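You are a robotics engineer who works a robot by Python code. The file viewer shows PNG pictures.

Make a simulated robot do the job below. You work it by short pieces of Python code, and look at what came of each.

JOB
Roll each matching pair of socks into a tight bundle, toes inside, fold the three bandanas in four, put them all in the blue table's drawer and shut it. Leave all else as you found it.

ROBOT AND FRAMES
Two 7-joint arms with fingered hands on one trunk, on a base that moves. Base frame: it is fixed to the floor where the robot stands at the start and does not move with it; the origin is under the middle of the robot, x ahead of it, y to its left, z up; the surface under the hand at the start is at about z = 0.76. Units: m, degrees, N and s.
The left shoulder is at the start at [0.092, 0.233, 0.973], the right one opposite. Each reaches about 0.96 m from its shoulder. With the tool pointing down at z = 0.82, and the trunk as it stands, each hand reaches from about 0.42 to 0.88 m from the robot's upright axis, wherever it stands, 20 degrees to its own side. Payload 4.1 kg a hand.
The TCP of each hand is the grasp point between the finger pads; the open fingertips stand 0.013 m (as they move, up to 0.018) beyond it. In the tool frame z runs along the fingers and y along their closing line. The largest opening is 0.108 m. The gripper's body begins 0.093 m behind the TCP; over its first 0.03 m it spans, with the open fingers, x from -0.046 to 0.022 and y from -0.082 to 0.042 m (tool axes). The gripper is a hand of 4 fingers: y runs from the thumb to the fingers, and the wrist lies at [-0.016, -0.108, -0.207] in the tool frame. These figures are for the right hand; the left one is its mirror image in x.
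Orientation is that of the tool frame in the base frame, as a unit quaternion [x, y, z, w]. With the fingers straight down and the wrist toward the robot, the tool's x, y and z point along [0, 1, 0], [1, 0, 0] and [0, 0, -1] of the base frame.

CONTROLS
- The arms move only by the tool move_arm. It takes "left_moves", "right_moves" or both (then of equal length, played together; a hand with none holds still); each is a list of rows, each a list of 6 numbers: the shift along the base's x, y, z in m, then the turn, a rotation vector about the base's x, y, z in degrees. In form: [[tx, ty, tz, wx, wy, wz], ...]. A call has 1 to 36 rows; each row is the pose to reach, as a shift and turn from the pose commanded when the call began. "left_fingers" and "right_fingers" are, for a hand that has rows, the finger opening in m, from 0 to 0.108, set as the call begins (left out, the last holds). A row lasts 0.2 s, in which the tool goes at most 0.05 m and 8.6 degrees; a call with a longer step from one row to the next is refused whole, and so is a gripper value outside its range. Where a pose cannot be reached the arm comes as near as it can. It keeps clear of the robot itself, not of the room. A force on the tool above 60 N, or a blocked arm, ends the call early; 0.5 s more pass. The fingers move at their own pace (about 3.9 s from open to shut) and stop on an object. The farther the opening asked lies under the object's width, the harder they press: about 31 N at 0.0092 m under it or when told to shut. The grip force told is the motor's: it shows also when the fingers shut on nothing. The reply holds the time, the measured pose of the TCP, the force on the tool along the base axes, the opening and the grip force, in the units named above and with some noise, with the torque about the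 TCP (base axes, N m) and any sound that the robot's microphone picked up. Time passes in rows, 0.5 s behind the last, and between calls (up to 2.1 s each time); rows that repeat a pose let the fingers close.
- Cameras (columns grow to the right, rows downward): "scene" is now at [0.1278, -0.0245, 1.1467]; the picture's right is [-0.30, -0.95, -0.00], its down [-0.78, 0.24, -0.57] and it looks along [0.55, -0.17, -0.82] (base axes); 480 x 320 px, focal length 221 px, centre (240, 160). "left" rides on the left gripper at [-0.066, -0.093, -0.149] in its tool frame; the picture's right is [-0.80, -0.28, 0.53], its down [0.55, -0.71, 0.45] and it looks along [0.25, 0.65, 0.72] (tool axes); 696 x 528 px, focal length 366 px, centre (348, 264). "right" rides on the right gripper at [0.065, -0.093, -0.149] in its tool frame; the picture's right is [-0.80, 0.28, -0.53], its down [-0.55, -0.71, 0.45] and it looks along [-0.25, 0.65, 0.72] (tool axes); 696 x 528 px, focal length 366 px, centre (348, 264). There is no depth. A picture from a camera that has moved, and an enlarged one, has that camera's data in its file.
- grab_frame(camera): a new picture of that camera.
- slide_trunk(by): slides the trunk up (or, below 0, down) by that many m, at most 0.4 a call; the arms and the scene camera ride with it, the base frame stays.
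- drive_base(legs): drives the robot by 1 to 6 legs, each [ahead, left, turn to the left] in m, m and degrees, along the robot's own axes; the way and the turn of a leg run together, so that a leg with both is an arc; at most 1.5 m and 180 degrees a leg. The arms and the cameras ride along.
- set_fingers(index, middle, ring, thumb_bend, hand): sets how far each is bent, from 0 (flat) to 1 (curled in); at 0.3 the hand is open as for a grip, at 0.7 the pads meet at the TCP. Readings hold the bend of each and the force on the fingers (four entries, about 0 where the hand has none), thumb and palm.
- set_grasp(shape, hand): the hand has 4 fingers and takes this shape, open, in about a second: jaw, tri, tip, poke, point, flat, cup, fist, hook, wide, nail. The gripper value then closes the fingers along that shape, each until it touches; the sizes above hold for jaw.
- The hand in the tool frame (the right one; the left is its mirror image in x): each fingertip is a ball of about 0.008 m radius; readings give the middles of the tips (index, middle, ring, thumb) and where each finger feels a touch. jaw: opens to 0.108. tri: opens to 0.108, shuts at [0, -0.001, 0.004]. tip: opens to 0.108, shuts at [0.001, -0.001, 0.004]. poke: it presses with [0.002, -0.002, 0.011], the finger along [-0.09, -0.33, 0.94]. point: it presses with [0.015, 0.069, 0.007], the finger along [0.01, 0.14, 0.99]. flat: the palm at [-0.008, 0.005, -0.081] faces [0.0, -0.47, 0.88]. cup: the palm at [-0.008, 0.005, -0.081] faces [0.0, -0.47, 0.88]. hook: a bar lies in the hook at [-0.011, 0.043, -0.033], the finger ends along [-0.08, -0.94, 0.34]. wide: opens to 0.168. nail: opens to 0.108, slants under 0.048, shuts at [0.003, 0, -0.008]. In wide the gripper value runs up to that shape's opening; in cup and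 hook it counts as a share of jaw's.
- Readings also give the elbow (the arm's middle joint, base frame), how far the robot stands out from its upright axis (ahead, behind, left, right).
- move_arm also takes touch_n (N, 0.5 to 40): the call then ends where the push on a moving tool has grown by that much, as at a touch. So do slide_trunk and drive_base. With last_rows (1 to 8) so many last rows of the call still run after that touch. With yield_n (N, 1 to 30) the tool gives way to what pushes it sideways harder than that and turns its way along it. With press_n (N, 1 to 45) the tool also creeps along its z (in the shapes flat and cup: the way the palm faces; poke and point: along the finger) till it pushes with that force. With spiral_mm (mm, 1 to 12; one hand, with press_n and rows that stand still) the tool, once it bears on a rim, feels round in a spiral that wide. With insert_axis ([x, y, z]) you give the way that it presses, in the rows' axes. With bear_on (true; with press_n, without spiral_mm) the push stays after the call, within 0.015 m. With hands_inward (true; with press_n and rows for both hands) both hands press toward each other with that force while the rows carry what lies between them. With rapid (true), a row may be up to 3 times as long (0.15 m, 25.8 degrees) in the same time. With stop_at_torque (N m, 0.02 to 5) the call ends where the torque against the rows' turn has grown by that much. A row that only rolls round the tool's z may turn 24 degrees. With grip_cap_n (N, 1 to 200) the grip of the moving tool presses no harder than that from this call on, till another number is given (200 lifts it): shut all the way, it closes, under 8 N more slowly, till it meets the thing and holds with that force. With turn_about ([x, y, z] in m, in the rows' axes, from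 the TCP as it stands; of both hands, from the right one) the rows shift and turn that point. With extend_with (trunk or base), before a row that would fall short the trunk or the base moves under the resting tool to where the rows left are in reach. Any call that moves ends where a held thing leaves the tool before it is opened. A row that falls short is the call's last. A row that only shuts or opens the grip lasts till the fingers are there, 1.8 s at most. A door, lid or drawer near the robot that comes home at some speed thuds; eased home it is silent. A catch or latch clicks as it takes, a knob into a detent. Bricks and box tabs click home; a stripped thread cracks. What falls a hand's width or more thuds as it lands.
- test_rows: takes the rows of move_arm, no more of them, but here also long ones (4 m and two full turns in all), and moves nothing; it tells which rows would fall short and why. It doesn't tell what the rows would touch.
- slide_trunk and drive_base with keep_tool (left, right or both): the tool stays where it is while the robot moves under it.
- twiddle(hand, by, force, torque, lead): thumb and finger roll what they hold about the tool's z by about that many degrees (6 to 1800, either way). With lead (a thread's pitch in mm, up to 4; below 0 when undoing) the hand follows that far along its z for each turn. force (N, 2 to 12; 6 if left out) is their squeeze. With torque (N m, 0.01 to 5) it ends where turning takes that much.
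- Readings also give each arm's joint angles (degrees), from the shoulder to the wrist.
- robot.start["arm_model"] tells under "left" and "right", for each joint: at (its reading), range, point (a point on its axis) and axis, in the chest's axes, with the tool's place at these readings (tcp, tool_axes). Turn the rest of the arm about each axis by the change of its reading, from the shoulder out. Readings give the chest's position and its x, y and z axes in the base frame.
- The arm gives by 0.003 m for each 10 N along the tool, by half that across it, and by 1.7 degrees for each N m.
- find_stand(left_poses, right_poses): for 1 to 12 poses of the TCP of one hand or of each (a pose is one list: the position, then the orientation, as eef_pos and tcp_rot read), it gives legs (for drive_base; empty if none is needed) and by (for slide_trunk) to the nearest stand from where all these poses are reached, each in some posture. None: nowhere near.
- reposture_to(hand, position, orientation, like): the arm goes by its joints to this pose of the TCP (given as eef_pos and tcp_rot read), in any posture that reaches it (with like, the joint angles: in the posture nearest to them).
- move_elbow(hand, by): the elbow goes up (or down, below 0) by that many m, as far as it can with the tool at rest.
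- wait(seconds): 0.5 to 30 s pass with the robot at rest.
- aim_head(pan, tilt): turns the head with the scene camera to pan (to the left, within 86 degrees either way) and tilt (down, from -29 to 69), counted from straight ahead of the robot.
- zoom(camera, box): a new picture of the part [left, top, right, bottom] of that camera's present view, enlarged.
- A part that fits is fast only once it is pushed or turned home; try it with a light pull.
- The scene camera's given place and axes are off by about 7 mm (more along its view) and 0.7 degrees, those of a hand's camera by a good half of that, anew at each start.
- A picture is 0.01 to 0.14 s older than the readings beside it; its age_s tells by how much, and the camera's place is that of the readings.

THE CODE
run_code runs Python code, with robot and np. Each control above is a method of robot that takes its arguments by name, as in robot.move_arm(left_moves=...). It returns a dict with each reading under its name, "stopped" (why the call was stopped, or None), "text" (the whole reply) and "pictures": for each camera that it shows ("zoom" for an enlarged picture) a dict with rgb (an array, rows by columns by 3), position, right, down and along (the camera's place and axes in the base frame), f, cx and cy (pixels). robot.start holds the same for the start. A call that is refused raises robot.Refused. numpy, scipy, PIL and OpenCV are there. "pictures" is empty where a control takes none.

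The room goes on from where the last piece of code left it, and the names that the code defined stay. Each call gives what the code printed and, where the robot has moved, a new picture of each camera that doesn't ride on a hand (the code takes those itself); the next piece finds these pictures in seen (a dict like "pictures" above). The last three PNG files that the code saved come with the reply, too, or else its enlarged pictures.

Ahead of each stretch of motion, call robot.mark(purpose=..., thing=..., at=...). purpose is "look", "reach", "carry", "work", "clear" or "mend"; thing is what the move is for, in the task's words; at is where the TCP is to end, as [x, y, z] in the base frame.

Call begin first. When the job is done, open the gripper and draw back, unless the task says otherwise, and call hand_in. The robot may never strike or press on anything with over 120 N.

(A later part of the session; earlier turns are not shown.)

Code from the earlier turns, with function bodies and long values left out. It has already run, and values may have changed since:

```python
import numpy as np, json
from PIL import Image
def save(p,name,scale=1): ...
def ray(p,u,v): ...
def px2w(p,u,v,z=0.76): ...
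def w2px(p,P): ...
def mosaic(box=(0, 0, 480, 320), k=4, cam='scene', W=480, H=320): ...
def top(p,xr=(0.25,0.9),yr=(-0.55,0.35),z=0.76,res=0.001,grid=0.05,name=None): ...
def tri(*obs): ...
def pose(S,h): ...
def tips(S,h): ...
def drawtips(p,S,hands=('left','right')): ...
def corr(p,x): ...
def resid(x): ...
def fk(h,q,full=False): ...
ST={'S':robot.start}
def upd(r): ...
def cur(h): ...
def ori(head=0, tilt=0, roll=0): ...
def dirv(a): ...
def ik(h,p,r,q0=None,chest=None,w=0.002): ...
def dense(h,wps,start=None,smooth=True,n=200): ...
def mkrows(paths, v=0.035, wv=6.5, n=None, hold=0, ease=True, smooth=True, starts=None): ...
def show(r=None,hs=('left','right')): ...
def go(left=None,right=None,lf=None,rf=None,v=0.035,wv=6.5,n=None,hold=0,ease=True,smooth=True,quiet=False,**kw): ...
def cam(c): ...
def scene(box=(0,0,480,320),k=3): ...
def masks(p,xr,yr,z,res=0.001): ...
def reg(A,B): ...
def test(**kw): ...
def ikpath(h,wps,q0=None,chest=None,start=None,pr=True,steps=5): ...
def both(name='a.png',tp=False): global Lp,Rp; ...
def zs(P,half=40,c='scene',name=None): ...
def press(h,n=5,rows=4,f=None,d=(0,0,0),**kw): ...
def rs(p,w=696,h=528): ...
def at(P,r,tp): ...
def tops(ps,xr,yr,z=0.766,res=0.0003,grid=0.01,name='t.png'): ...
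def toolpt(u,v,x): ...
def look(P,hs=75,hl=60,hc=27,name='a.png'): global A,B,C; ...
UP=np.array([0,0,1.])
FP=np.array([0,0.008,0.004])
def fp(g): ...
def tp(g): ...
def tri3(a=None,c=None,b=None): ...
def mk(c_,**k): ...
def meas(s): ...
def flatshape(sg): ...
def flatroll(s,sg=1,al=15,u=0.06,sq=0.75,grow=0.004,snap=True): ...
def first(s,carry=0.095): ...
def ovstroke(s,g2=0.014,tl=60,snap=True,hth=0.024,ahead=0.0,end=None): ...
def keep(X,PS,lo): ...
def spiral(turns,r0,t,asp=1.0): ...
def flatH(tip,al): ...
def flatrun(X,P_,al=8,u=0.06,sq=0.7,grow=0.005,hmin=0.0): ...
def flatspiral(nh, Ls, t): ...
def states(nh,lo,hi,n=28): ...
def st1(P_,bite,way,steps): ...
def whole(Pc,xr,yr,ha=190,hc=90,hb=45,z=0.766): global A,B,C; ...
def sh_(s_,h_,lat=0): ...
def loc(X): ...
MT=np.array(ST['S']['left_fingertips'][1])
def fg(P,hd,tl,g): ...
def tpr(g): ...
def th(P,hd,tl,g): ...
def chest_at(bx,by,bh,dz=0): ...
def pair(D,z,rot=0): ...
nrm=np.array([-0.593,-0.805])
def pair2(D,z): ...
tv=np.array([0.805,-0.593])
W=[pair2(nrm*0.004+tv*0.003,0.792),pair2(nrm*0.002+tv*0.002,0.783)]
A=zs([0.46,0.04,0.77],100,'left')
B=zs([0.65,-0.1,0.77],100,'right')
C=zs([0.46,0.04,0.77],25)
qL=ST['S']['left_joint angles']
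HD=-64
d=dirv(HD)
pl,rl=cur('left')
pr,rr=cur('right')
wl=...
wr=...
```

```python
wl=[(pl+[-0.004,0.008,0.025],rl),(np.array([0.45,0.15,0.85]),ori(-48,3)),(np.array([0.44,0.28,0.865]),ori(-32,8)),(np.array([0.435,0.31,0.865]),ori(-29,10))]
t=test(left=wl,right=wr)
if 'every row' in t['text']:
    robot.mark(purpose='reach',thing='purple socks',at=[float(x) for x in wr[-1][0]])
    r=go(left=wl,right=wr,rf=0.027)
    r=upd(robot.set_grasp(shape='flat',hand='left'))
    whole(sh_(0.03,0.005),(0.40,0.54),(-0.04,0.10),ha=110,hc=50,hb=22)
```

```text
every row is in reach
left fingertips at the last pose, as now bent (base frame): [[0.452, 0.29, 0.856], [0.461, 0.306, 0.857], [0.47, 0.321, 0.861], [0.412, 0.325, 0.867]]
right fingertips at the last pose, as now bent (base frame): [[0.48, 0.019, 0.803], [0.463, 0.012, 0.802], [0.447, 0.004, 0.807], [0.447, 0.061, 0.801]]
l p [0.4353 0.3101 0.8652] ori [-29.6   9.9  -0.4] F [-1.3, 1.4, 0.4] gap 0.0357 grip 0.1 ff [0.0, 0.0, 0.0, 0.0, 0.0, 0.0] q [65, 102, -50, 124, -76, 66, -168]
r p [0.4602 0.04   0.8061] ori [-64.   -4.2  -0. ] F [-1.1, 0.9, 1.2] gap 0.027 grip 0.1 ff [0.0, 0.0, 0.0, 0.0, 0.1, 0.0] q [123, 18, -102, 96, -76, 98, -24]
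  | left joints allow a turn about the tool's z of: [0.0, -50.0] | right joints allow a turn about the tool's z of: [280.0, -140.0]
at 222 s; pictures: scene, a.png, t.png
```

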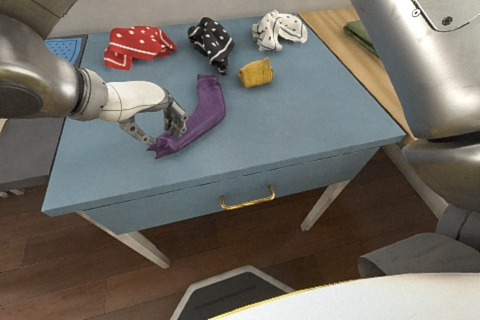

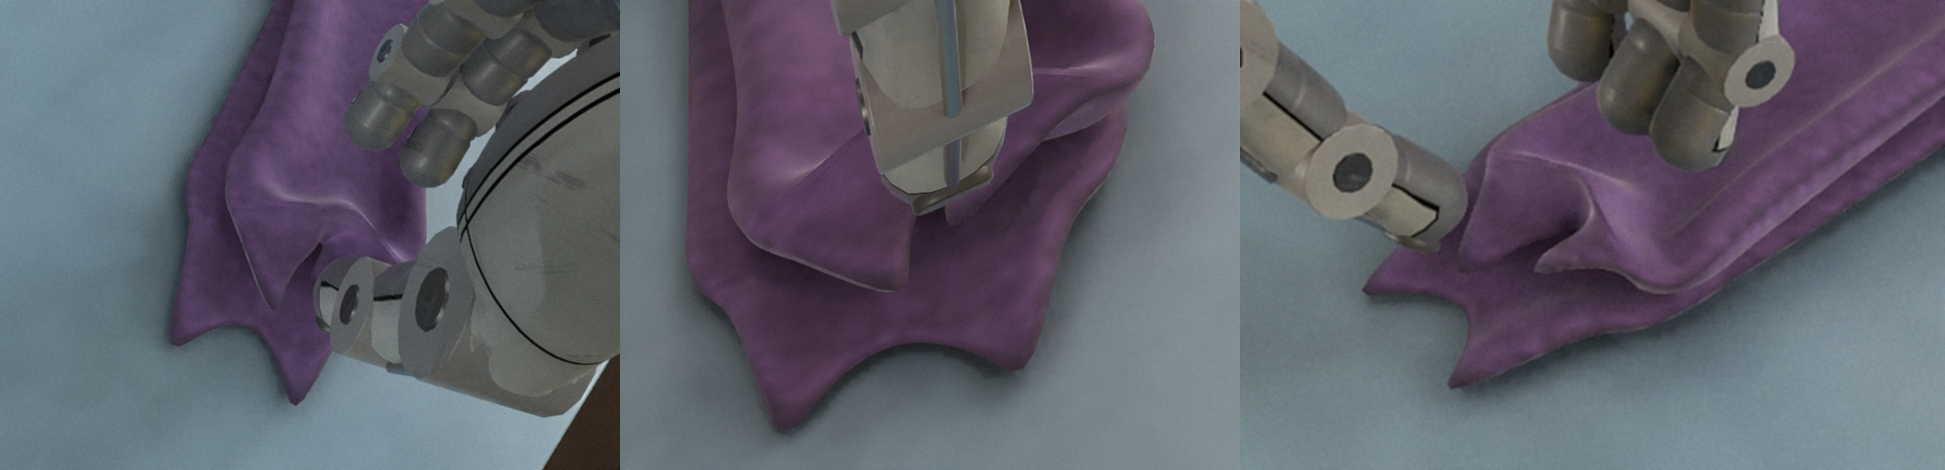

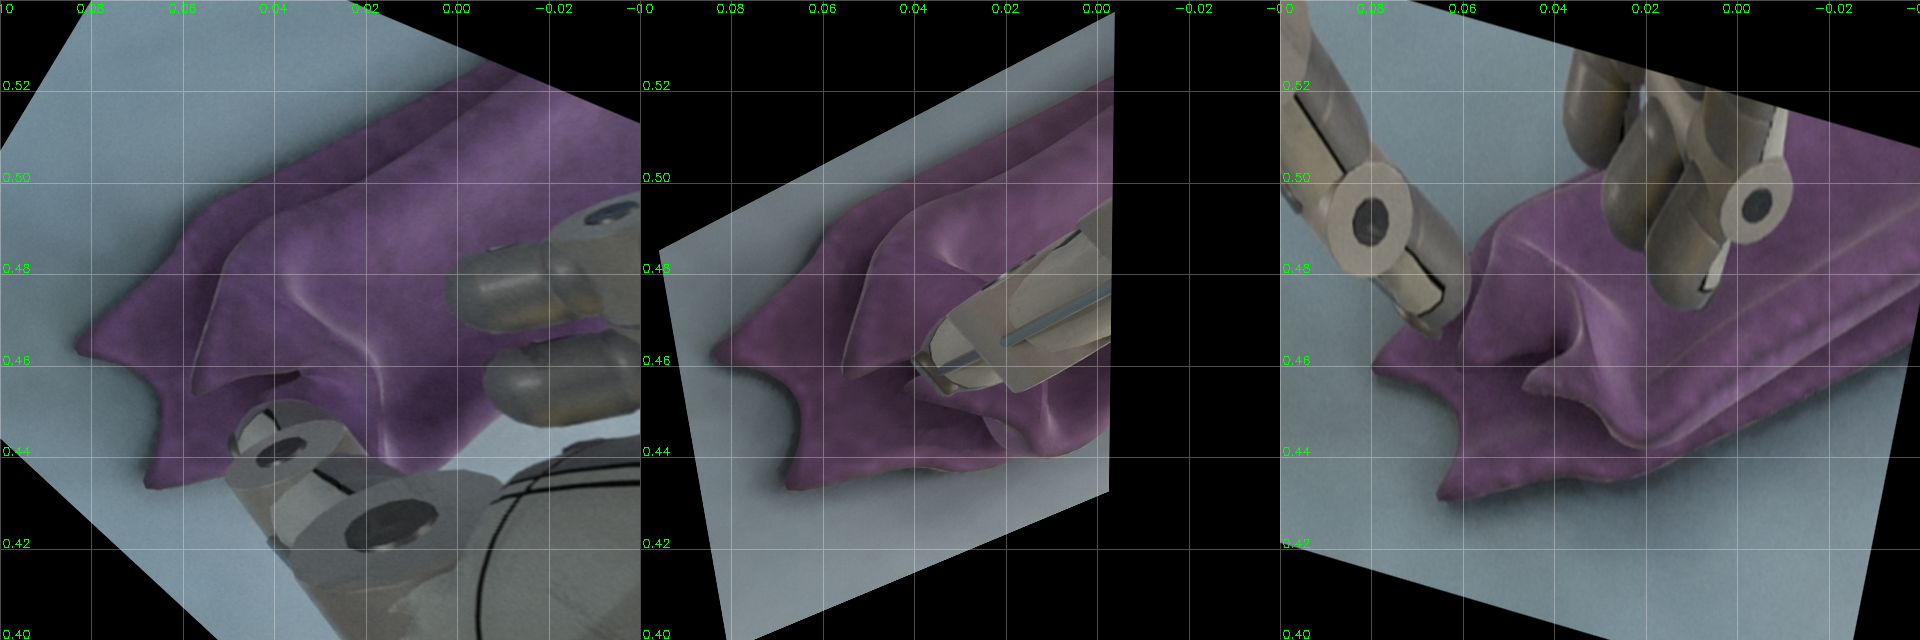

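```python
O=np.array([0.451,0.062,0.760])
P=sh_(0.0255,0.0165)
robot.mark(purpose='reach',thing='purple socks',at=[float(x) for x in P])
r=go(right=[(P,ori(-64,-4))],rf=0.027,v=0.012,ease=False,quiet=True)
r=press('right',7,rows=3,f=0.027)
print([loc(x) for x in tips(ST['S'],'right')])
r=press('right',6,rows=8,f=0.0,grip_cap_n=12)
look(sh_(0.025,0.012),hs=80,hl=45,hc=20)
```

```text
r p [0.4627 0.0382 0.7755] ori [-64.5  -3.8   0.3] F [-0.3, 4.2, 7.4] gap 0.027 grip 0.0 ff [0.1, 0.0, 0.1, 0.0, 0.1, 0.1] q [120, 16, -103, 96, -78, 96, -22]
  | right joints allow a turn about the tool's z of: [280.0, -130.0]
[array([0.0479, 0.0123, 0.0083]), array([ 0.0479,  0.0129, -0.0097]), array([ 0.0478,  0.017 , -0.0284]), array([ 0.0053,  0.0111, -0.0005])]
r p [0.4625 0.0378 0.7765] ori [-64.4  -3.9   0.2] F [1.4, 2.6, 5.9] gap 0.0 grip 11.8 ff [0.0, 0.0, 0.0, 0.0, 0.1, 0.1] q [120, 16, -103, 96, -77, 96, -22]
  | right joints allow a turn about the tool's z of: [280.0, -130.0]
at 229 s; pictures: scene, a.png
```

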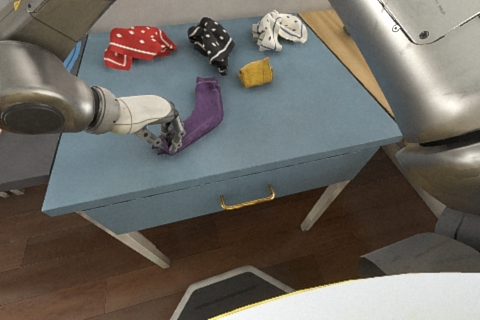

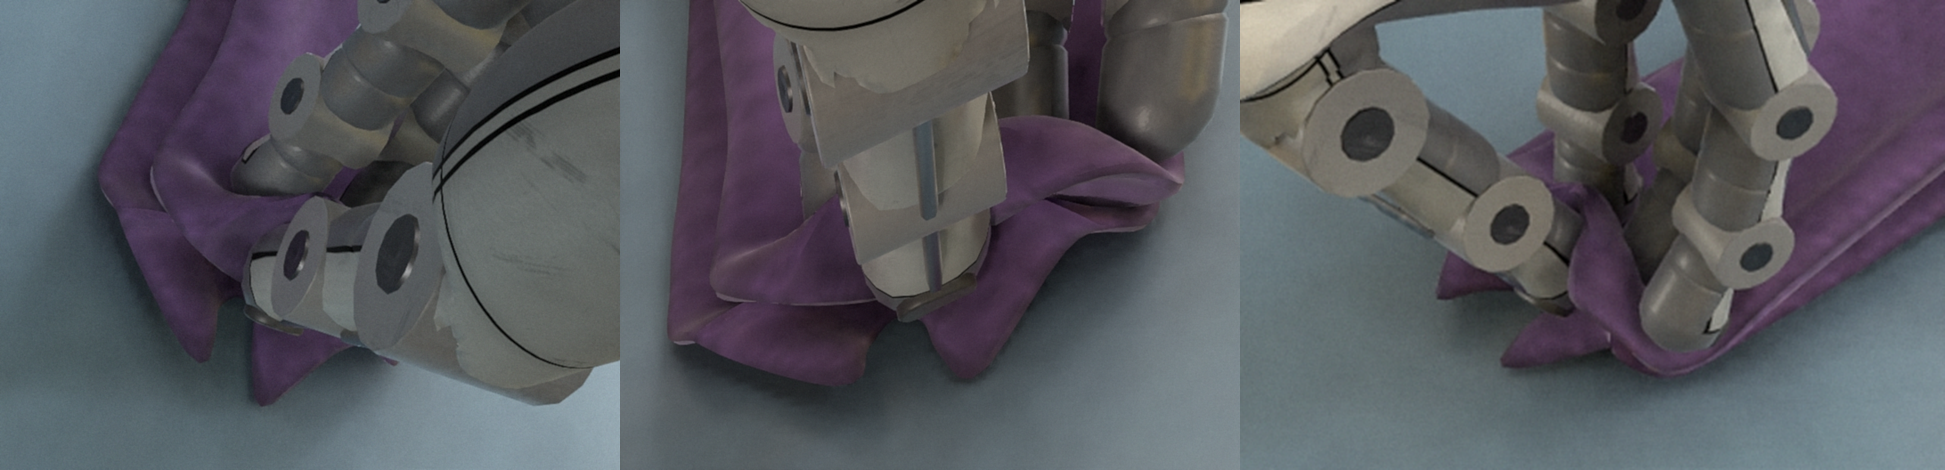

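```python
p,r=cur('right'); F0=p+r.apply(FP); s0=loc(F0)[0]; print(loc(F0))
wr=[at(sh_(s0+0.001,0.026),ori(-64,6),FP),at(sh_(s0+0.012,0.034),ori(-64,28),FP),at(sh_(s0+0.030,0.031),ori(-64,48),FP),at(sh_(s0+0.043,0.023),ori(-64,56),FP)]
pl,rl=cur('left'); print(pl+rl.apply(MT))
wl=[(pl,rl),(pl+[-0.003,-0.01,0],rl),(pl+[-0.015,-0.04,0.0],ori(-35,11)),(pl+[-0.03,-0.08,-0.01],ori(-42,12))]
t=test(left=wl,right=wr)
if 'every row' in t['text']:
    robot.mark(purpose='work',thing='purple socks',at=[float(x) for x in wr[-1][0]])
    r=go(left=wl,right=wr,v=0.02)
    look(sh_(0.055,0.015),hs=90,hl=55,hc=22)
```

```text
[ 0.035   0.0131 -0.0003]
[0.5423 0.2625 0.8662]
every row is in reach
left fingertips at the last pose, as now bent (base frame): [[0.477, 0.149, 0.859], [0.499, 0.162, 0.852], [0.51, 0.183, 0.859], [0.439, 0.18, 0.875]]
right fingertips at the last pose, as now bent (base frame): [[0.493, -0.001, 0.783], [0.475, -0.011, 0.782], [0.46, -0.018, 0.789], [0.482, 0.001, 0.795]]
l p [0.4053 0.2299 0.8556] ori [-41.6  12.    0.4] F [-0.1, 1.8, -0.3] gap 0.0 grip 0.1 ff [0.0, 0.0, 0.0, 0.1, 0.0, 0.0] q [71, 90, -50, 130, -79, 72, -161]
r p [ 0.4853 -0.0073  0.7899] ori [-64.1  56.2  -0. ] F [-1.5, 3.6, 0.0] gap 0.0 grip 11.8 ff [0.0, 0.1, 0.0, 0.0, 0.0, 0.0] q [91, 54, -86, 104, -66, 66, -54]
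  | left joints allow a turn about the tool's z of: [10.0, -350.0] | right joints allow a turn about the tool's z of: [360.0, -100.0]
at 232 s; pictures: scene, a.png
```

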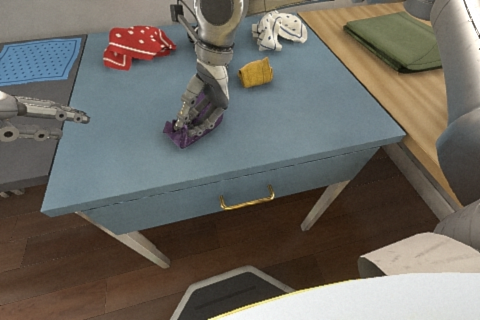

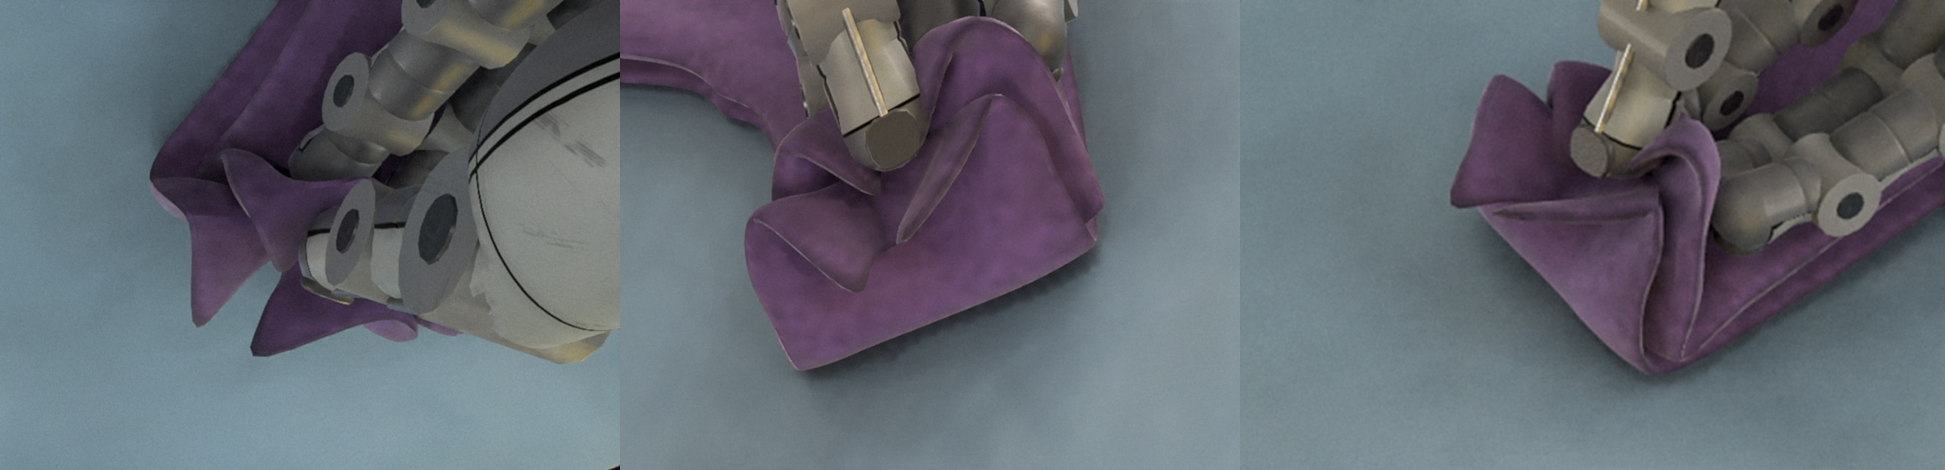

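```python
for nm,kw in dict(foldR=dict(c=(1092,244),b=(1650,373)),tipL=dict(a=(198,325),c=(860,290),b=(1453,205)),tipR=dict(a=(255,355),c=(903,240),b=(1497,215)),ridgeR=dict(c=(1000,96),b=(1657,212)),ridgeTopR=dict(c=(985,18),b=(1700,122)),ridgeL=dict(a=(152,180),c=(750,225),b=(1497,76))).items():
    X,e=tri3(**kw); print(nm,loc(X),e)
print('foldL',loc(px2w(C,(803-620)*696/620,370*528/470,0.763)))
print([loc(x) for x in tips(ST['S'],'right')])
```

```text
foldR [ 0.0467  0.0041 -0.0289] [0.0001, 0.0001]
tipL [0.0337 0.0303 0.0118] [0.0006, 0.0003, 0.0006]
tipR [0.0372 0.0343 0.0005] [0.0007, 0.0008, 0.0011]
ridgeR [ 0.0613  0.0336 -0.0203] [0.0005, 0.0005]
ridgeTopR [ 0.0746  0.0435 -0.0193] [0.0041, 0.0041]
ridgeL [0.0587 0.0321 0.0347] [0.0035, 0.003, 0.0006]
foldL [0.0467 0.003  0.0338]
[array([0.0761, 0.0231, 0.01  ]), array([ 0.0764,  0.0228, -0.0095]), array([ 0.0771,  0.03  , -0.0269]), array([0.0694, 0.0347, 0.0016])]
at 232 s; pictures: none, as the robot has not moved
```

```python
wl=[at(sh_(-0.02,0.075,0.012),ori(-54,14),MT),at(sh_(0.045,0.056,0.003),ori(-60,15),MT),at(sh_(0.060,0.036,0.002),ori(-61,15),MT),at(sh_(0.061,0.021,0.002),ori(-61,15),MT)]
wr=[at(sh_(0.082,0.022),ori(-64,57),FP),at(sh_(0.087,0.021),ori(-64,58),FP),at(sh_(0.090,0.020),ori(-64,59),FP),at(sh_(0.090,0.020),ori(-64,59),FP)]
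t=test(left=wl,right=wr)
if 'every row' in t['text']:
    robot.mark(purpose='work',thing='purple socks',at=[float(x) for x in wl[-1][0]])
    r=go(left=wl,right=wr,v=0.025)
    print([loc(x) for x in tips(ST['S'],'left')])
    look(sh_(0.065,0.015),hs=90,hl=70,hc=22)
```

```text
every row is in reach
left fingertips at the last pose, as now bent (base frame): [[0.454, 0.005, 0.789], [0.479, 0.009, 0.781], [0.496, 0.026, 0.788], [0.429, 0.046, 0.807]]
right fingertips at the last pose, as now bent (base frame): [[0.498, -0.012, 0.782], [0.48, -0.021, 0.781], [0.465, -0.03, 0.789], [0.487, -0.01, 0.795]]
l p [0.4125 0.1039 0.7904] ori [-60.7  14.9  -0.1] F [0.0, 2.6, 1.7] gap 0.0 grip 0.1 ff [0.0, 0.0, 0.0, 0.0, 0.0, 0.0] q [76, 62, -59, 126, -91, 75, -159]
r p [ 0.4899 -0.0181  0.7889] ori [-64.2  58.5  -0.2] F [-1.5, 4.3, -0.2] gap 0.0 grip 11.6 ff [0.0, 0.0, 0.0, 0.0, 0.1, 0.1] q [89, 56, -85, 104, -64, 66, -58]
  | left joints allow a turn about the tool's z of: [10.0, -360.0] | right joints allow a turn about the tool's z of: [250.0, -100.0]
[array([ 0.0527,  0.0292, -0.022 ]), array([0.0613, 0.0211, 0.002 ]), array([0.0522, 0.0275, 0.0247]), array([ 0.0057,  0.0472, -0.0267])]
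at 235 s; pictures: scene, a.png
```

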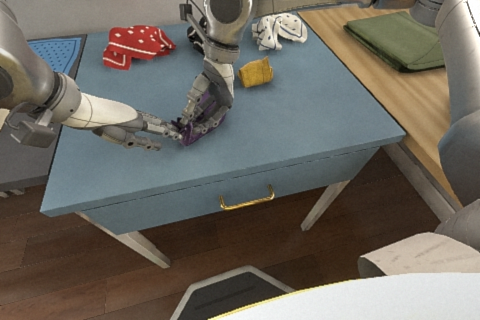

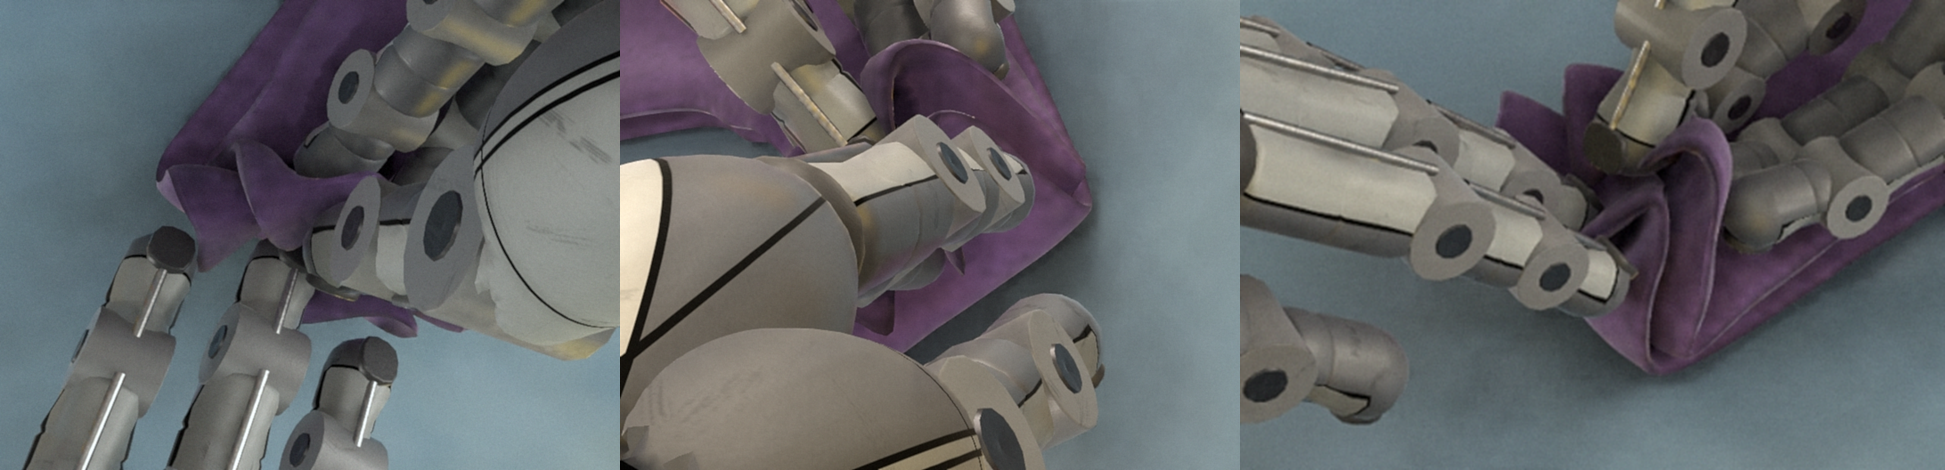

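```python
X,e=tri3(c=(1090,205),b=(1652,374)); print('foldR',loc(X),e)
Lp=cam('left'); Rp=cam('right'); Sp=scene((120,40,300,180))
Image.fromarray(np.hstack([rs(Rp,620,470),rs(Lp,620,470),rs(Sp,705,470)])).save('a.png')
tops([Rp,Lp,Sp],(0.40,0.72),(-0.18,0.12),z=0.766,res=0.0005,grid=0.02)
```

```text
foldR [ 0.0562  0.0049 -0.0306] [0.0002, 0.0002]
at 235 s; pictures: a.png, t.png
```

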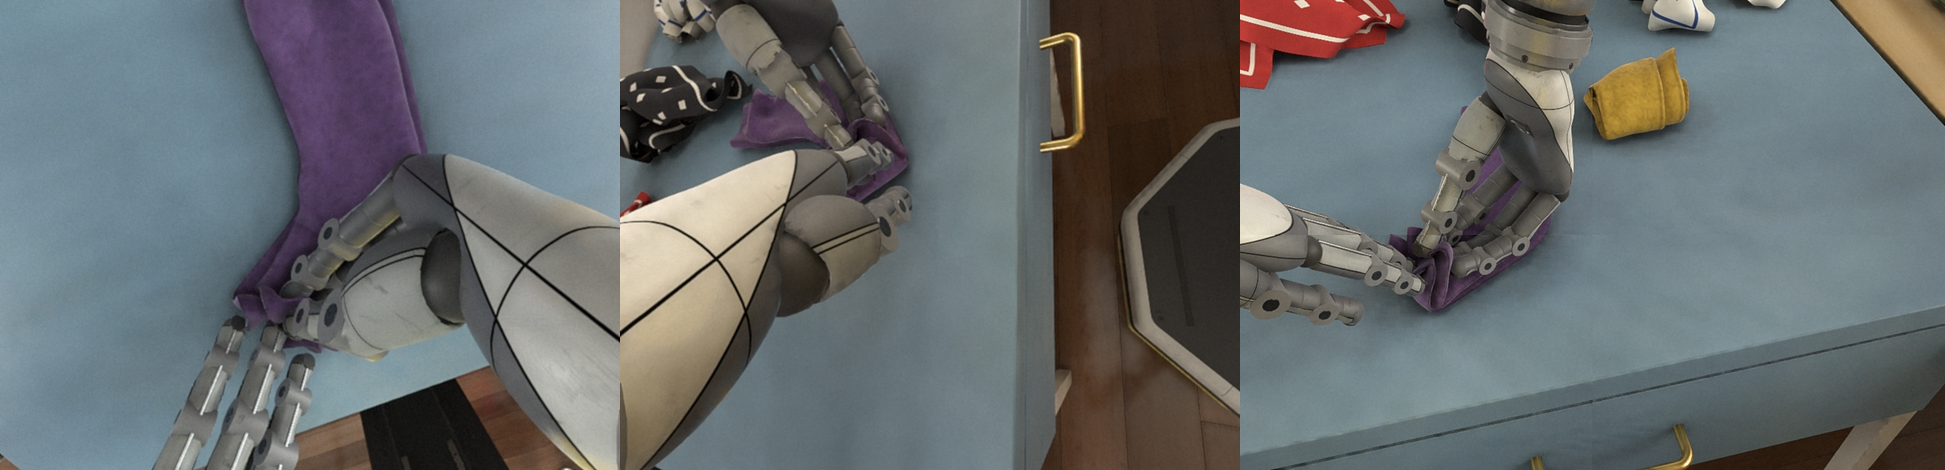

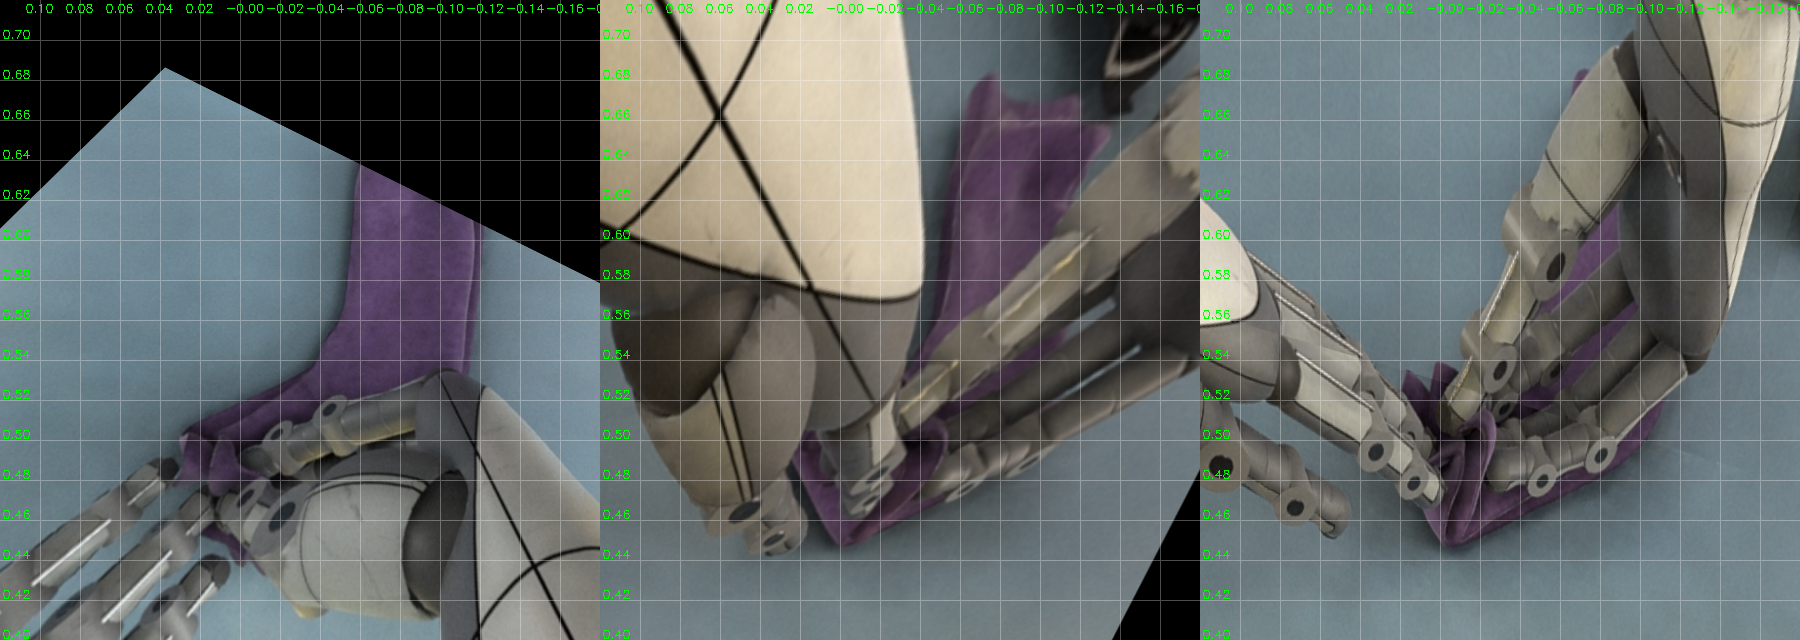

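```python
wr=[fg(sh_(0.091,0.021),-64,59,0.012),fg(sh_(0.097,0.022),-64,59,0.026),fg(sh_(0.118,0.026),-64,57,0.03),fg(sh_(0.135,0.042),-64,50,0.03)]
wl=[at(sh_(0.063,0.020,0.002),ori(-61,13),MT),at(sh_(0.066,0.020,0.002),ori(-61,11),MT),at(sh_(0.072,0.020,0.002),ori(-61,8),MT),at(sh_(0.075,0.019,0.002),ori(-61,6),MT)]
t=test(left=wl,right=wr)
if 'every row' in t['text']:
    robot.mark(purpose='work',thing='purple socks',at=[float(x) for x in wl[-1][0]])
    r=go(left=wl,right=wr,rf=0.03,v=0.0075,wv=3,ease=False)
    print([loc(x) for x in tips(ST['S'],'left')])
    look(sh_(0.075,0.015),hs=90,hl=70,hc=22)
```

```text
every row is in reach
left fingertips at the last pose, as now bent (base frame): [[0.46, -0.007, 0.785], [0.486, -0.004, 0.779], [0.502, 0.014, 0.785], [0.434, 0.036, 0.795]]
right fingertips at the last pose, as now bent (base frame): [[0.513, -0.044, 0.815], [0.496, -0.053, 0.814], [0.48, -0.06, 0.822], [0.502, -0.04, 0.827]]
l p [0.4196 0.0927 0.77  ] ori [-61.4   5.9  -0. ] F [-0.2, 0.4, 0.9] gap 0.0 grip 0.1 ff [0.1, 0.1, 0.1, 0.0, 0.0, 0.0] q [70, 64, -58, 129, -97, 66, -160]
r p [ 0.5047 -0.0482  0.8224] ori [-63.9  50.2   0.4] F [0.5, 3.6, -1.5] gap 0.0301 grip 0.0 ff [0.0, 0.0, 0.0, 0.0, 0.0, 0.1] q [95, 58, -85, 103, -66, 74, -56]
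  | left joints allow a turn about the tool's z of: [0.0, -350.0] | right joints allow a turn about the tool's z of: [360.0, -100.0]
[array([ 0.0647,  0.0254, -0.0219]), array([0.0747, 0.019 , 0.0021]), array([0.065 , 0.0242, 0.0248]), array([ 0.0154,  0.0359, -0.0262])]
at 237 s; pictures: scene, a.png
```

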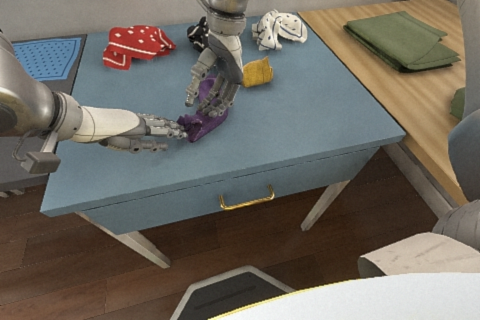

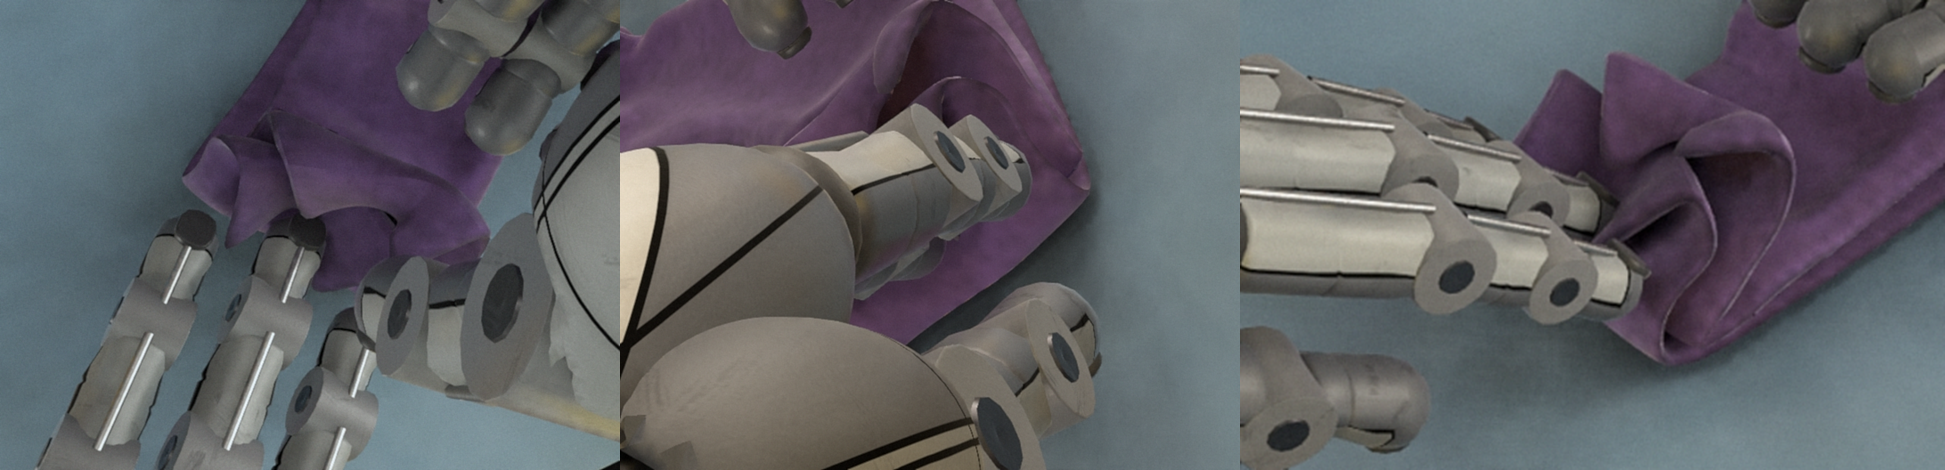

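```python
wl=[at(sh_(0.073,0.034,0.002),ori(-61,6),MT),at(sh_(0.083,0.046,0.002),ori(-61,5),MT),at(sh_(0.094,0.040,0.002),ori(-61,3),MT),at(sh_(0.096,0.019,0.002),ori(-61,0),MT)]
pr,rr=cur('right'); wr=[(pr+d*0.003*i+UP*0.005*i,rr) for i in range(1,5)]
t=test(left=wl,right=wr)
if 'every row' in t['text']:
    robot.mark(purpose='work',thing='purple socks',at=[float(x) for x in wl[-1][0]])
    r=go(left=wl,right=wr,v=0.008,wv=3,ease=False)
    print([loc(x) for x in tips(ST['S'],'left')])
    look(sh_(0.09,0.015),hs=90,hl=70,hc=22)
```

```text
every row is in reach
left fingertips at the last pose, as now bent (base frame): [[0.469, -0.026, 0.784], [0.495, -0.023, 0.779], [0.511, -0.004, 0.784], [0.443, 0.018, 0.789]]
right fingertips at the last pose, as now bent (base frame): [[0.522, -0.066, 0.822], [0.506, -0.074, 0.822], [0.491, -0.084, 0.824], [0.501, -0.044, 0.859]]
l p [0.4288 0.0716 0.7578] ori [-61.    0.1  -0.1] F [-1.0, 0.9, 1.6] gap 0.0 grip 0.2 ff [0.1, 0.0, 0.0, 0.1, 0.1, 0.0] q [68, 62, -58, 130, -103, 60, -158]
r p [ 0.5096 -0.0595  0.8422] ori [-63.9  50.1   0.2] F [-0.2, 4.0, -2.5] gap 0.0301 grip 0.2 ff [0.1, 0.0, 0.0, 0.1, 0.1, 0.0] q [95, 60, -84, 102, -65, 76, -58]
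  | left joints allow a turn about the tool's z of: [0.0, -340.0] | right joints allow a turn about the tool's z of: [360.0, -100.0]
[array([ 0.0857,  0.0238, -0.0223]), array([0.0961, 0.0185, 0.0017]), array([0.0858, 0.0228, 0.0243]), array([ 0.0356,  0.0292, -0.0269])]
at 239 s; pictures: scene, a.png
```

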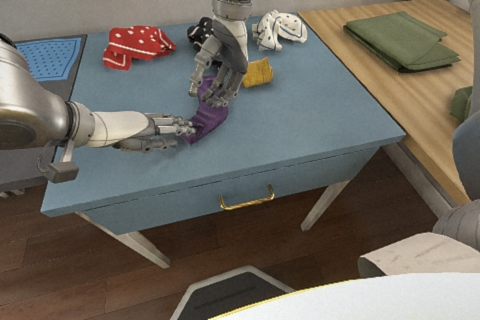

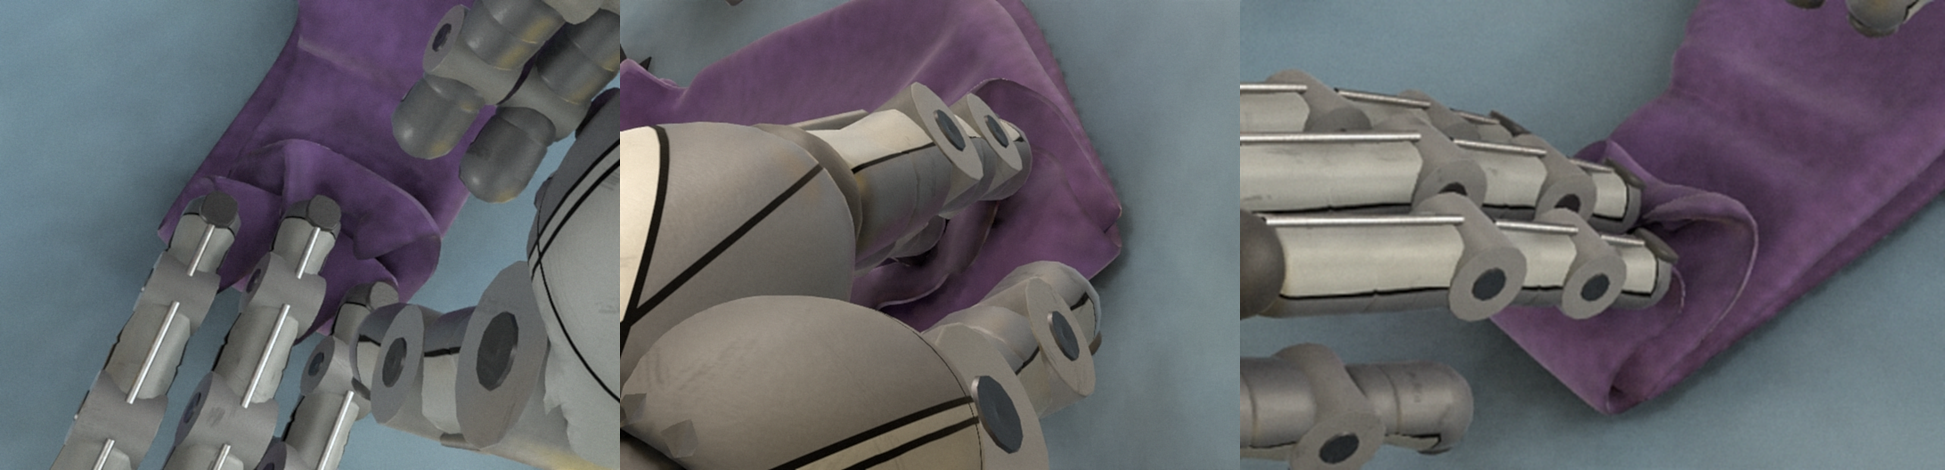

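```python
pl,rl=cur('left')
robot.mark(purpose='work',thing='purple socks',at=[float(x) for x in pl-UP*0.004])
r=go(left=[(pl-UP*0.005,rl)],n=3,ease=False,hold=3)
print([loc(x) for x in tips(ST['S'],'left')])
wl=[at(sh_(0.092,0.032,0.002),ori(-61,2),MT),at(sh_(0.080,0.048,0.002),ori(-61,4),MT)]
robot.mark(purpose='clear',thing='purple socks',at=[float(x) for x in wl[-1][0]])
r=go(left=wl,v=0.008,wv=3,ease=False)
look(sh_(0.09,0.015),hs=90,hl=70,hc=22)
```

```text
l p [0.4293 0.0711 0.7537] ori [-61.   -0.2  -0.1] F [-0.5, 0.2, 3.5] gap 0.0 grip 0.1 ff [0.0, 0.1, 0.0, 0.1, 0.0, 0.0] q [67, 62, -58, 130, -104, 60, -158]
  | left joints allow a turn about the tool's z of: [10.0, -340.0]
[array([ 0.0862,  0.0203, -0.0221]), array([0.0968, 0.0155, 0.0015]), array([0.0863, 0.0194, 0.0245]), array([ 0.036 ,  0.0254, -0.0267])]
l p [0.4216 0.0875 0.7944] ori [-61.    4.3   0. ] F [0.8, 0.8, -0.1] gap 0.0 grip 0.1 ff [0.0, 0.1, 0.0, 0.1, 0.0, 0.0] q [72, 64, -56, 129, -95, 66, -159]
  | left joints allow a turn about the tool's z of: [0.0, -350.0]
at 242 s; pictures: scene, a.png
```

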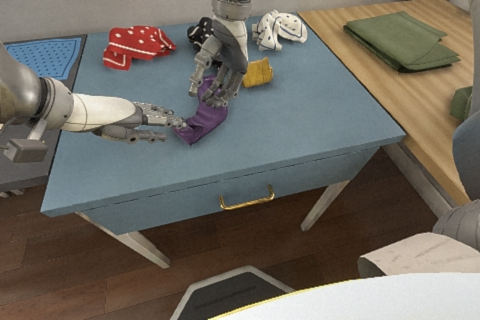

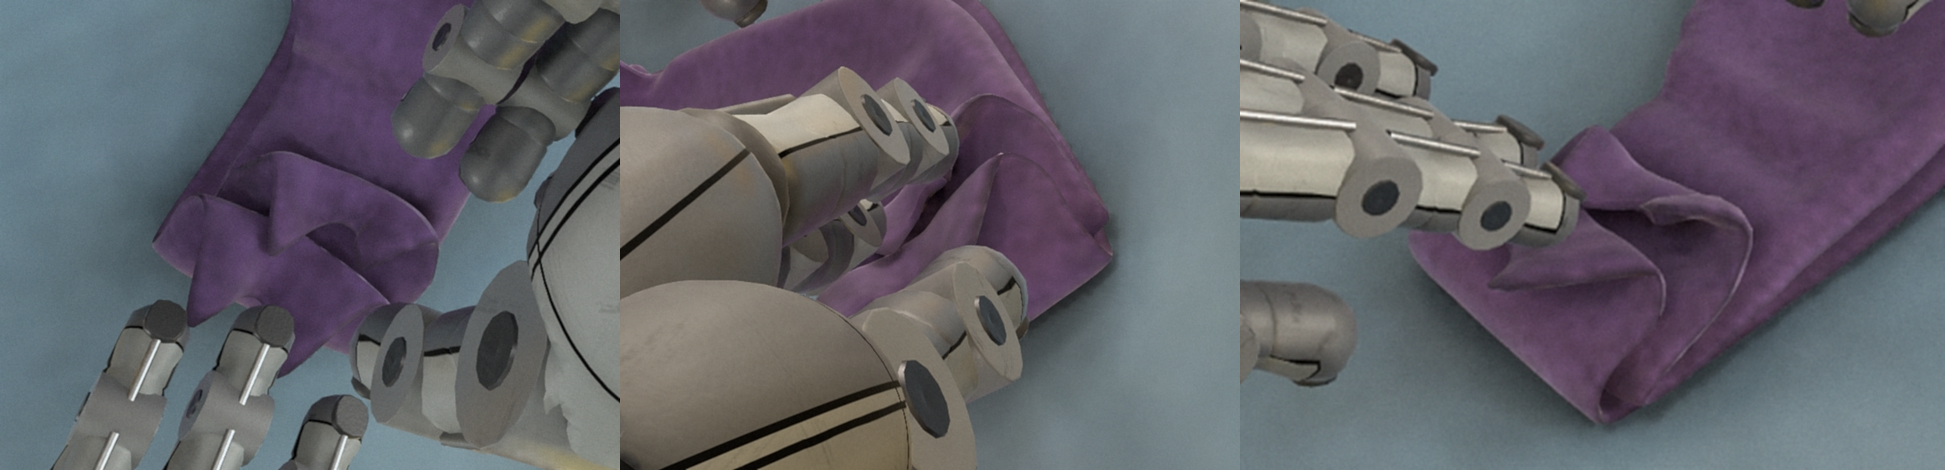

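```python
for nm,kw in dict(foldR=dict(c=(1110,260),b=(1600,422)),foldL=dict(a=(153,245),b=(1410,245)),tipL=dict(a=(190,323),b=(1450,228)),tipR=dict(a=(282,375),c=(870,290),b=(1490,288)),ridgeR=dict(c=(1003,154),b=(1662,275)),topridgeR=dict(c=(990,96),b=(1748,225)),topridgeL=dict(a=(285,152),b=(1592,127)),toptipL=dict(a=(272,250),b=(1545,170))).items():
    X,e=tri3(**kw); print(nm,loc(X),e)
whole(sh_(0.10,0.012),(0.43,0.57),(-0.10,0.04),ha=130,hc=90,hb=26,z=0.775)
```

```text
foldR [ 0.066   0.0015 -0.0321] [0.0004, 0.0004]
foldL [0.0622 0.0073 0.0312] [0.0009, 0.0009]
tipL [0.0621 0.0277 0.0131] [0.0038, 0.0038]
tipR [ 0.0609  0.0346 -0.0058] [0.005, 0.0109, 0.0072]
ridgeR [ 0.091   0.0211 -0.0247] [0.0006, 0.0006]
topridgeR [ 0.1125  0.0199 -0.0254] [0.0014, 0.0014]
topridgeL [0.1069 0.0199 0.0205] [0.0011, 0.0011]
toptipL [0.0875 0.0287 0.0094] [0.0002, 0.0002]
at 242 s; pictures: a.png, t.png
```

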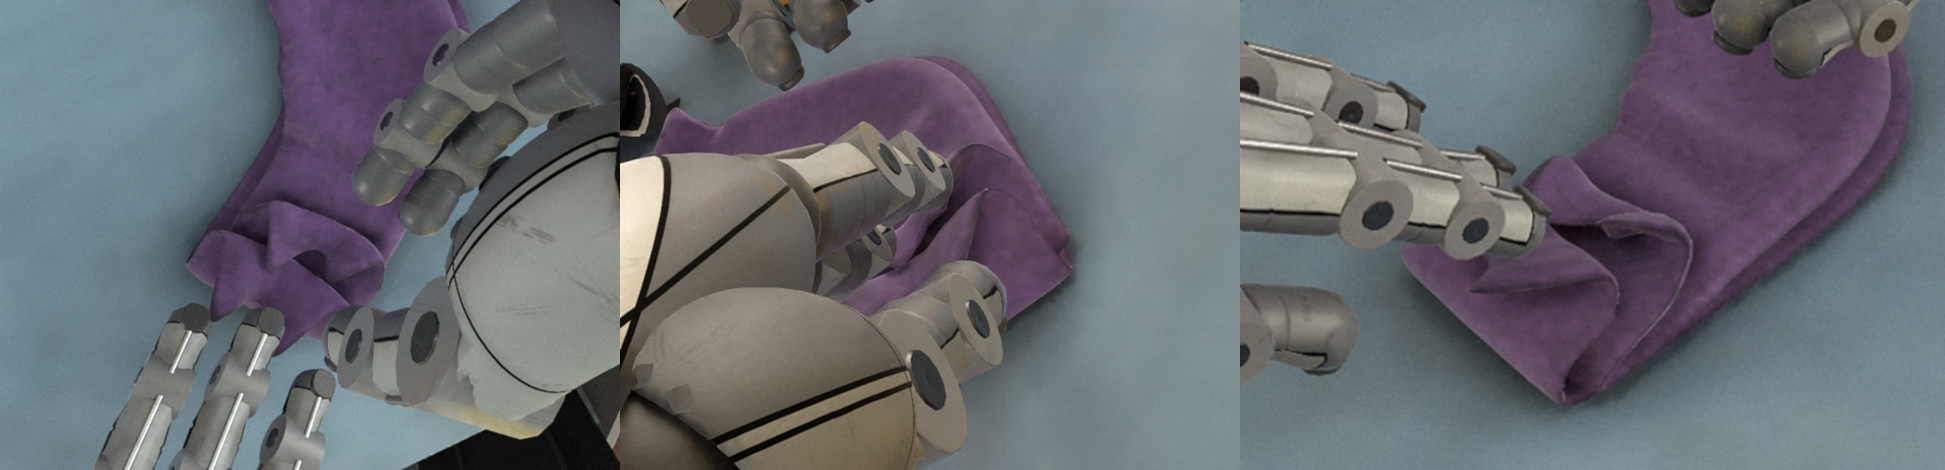

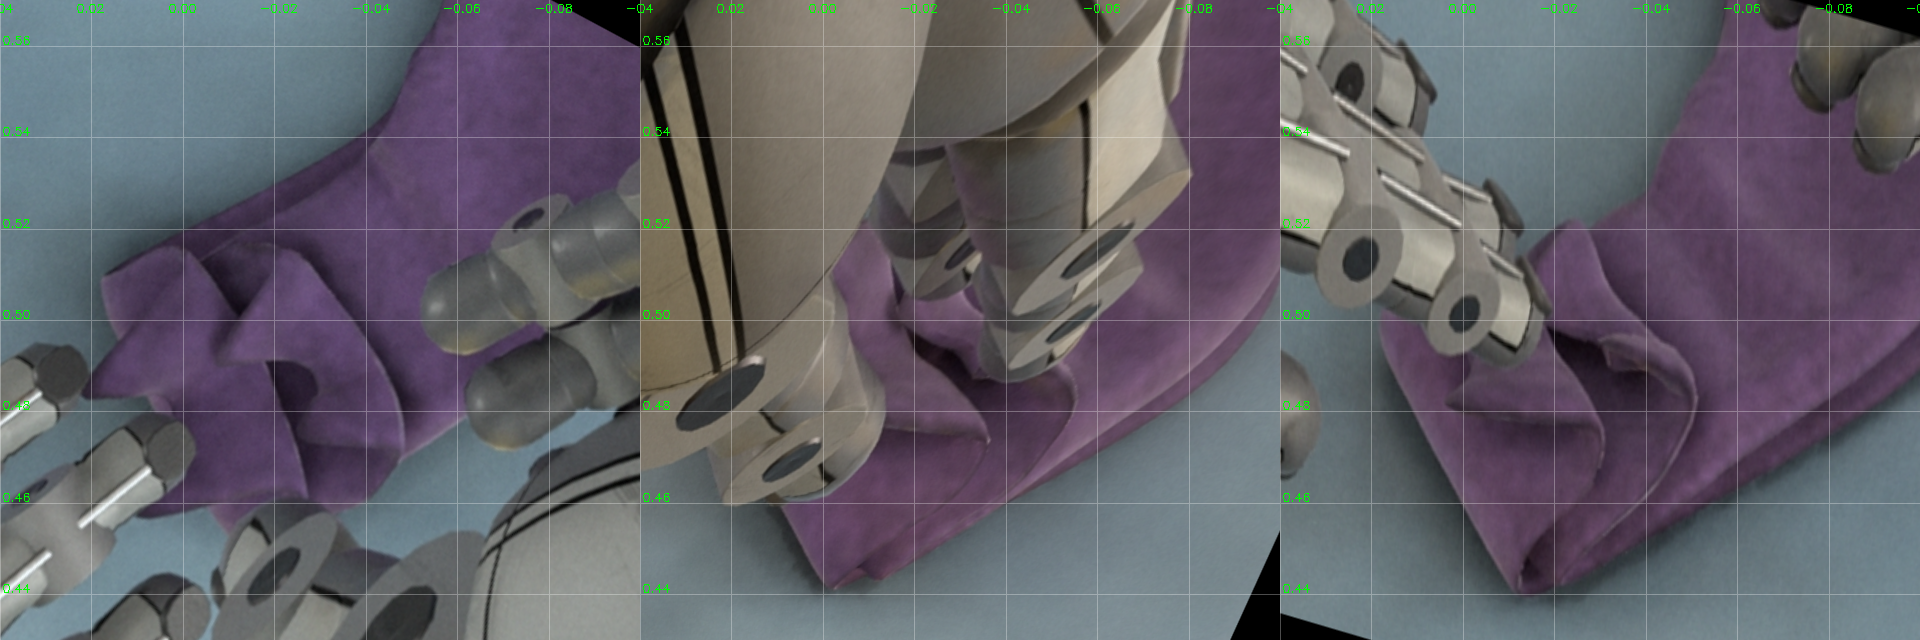

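```python
LPARK=(np.array([0.43,0.30,0.865]),ori(-30,10))
wl=[(np.array([0.415,0.15,0.825]),ori(-52,7)),(np.array([0.42,0.25,0.855]),ori(-37,9)),LPARK,LPARK]
wr=[(np.array([0.505,-0.05,0.842]),ori(-64,38)),(np.array([0.492,-0.025,0.835]),ori(-64,12)),th(sh_(0.046,0.04),-64,-16,0.032),th(sh_(0.049,0.0105),-64,-20,0.032)]
t=test(left=wl,right=wr)
ikpath('right',wr);
```

```text
every row is in reach
left fingertips at the last pose, as now bent (base frame): [[0.517, 0.236, 0.872], [0.534, 0.254, 0.862], [0.542, 0.276, 0.872], [0.473, 0.259, 0.886]]
right fingertips at the last pose, as now bent (base frame): [[0.501, -0.017, 0.786], [0.485, -0.025, 0.786], [0.468, -0.032, 0.789], [0.473, 0.019, 0.771]]
r [ 0.505 -0.05   0.842] [-64.  38.   0.] [102  55 -88 103 -71  81 -50] err 0.000 0.0 elb [ 0.41 -0.41  1.11]
r [ 0.492 -0.025  0.835] [-64.  12.   0.] [114  39 -95 102 -78  93 -35] err 0.000 0.0 elb [ 0.42 -0.29  1.16]
r [0.4827 0.0015 0.8095] [-64. -16.   0.] [ 121   17 -103   95  -82  106  -25] err 0.000 0.0 elb [ 0.42 -0.14  1.16]
r [ 0.4837 -0.0005  0.7815] [-64. -20.   0.] [ 120   12 -106   94  -83  107  -22] err 0.000 0.0 elb [ 0.42 -0.12  1.14]
at 242 s; pictures: scene
```

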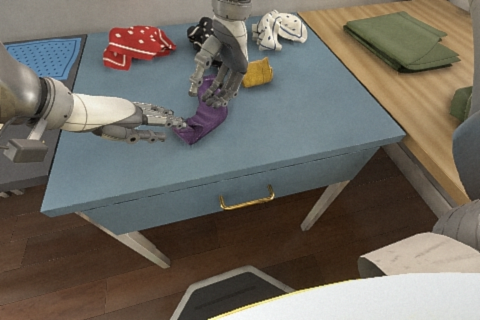

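```python
robot.mark(purpose='reach',thing='purple socks',at=[float(x) for x in wr[-1][0]])
r=go(left=wl,right=wr,rf=0.032,v=0.03)
print([loc(x) for x in tips(ST['S'],'right')])
look(sh_(0.08,0.015),hs=85,hl=45,hc=22)
```

```text
l p [0.4299 0.3002 0.8643] ori [-29.8  10.    0.4] F [-0.3, 1.0, 0.0] gap 0.0 grip 0.1 ff [0.0, 0.0, 0.0, 0.0, 0.0, 0.0] q [64, 101, -49, 126, -78, 67, -165]
r p [0.4842 0.0003 0.782 ] ori [-63.6 -19.9  -0.2] F [0.0, 1.1, 2.8] gap 0.0328 grip 0.0 ff [0.1, 0.1, 0.0, 0.0, 1.5, 0.0] q [126, 10, -113, 94, -78, 100, -24]
  | left joints allow a turn about the tool's z of: [0.0, -70.0] | right joints allow a turn about the tool's z of: [220.0, -140.0]
[array([0.0935, 0.0264, 0.0115]), array([ 0.0927,  0.0267, -0.0069]), array([ 0.0925,  0.0295, -0.0251]), array([0.0488, 0.0105, 0.0008])]
at 246 s; pictures: scene, a.png
```

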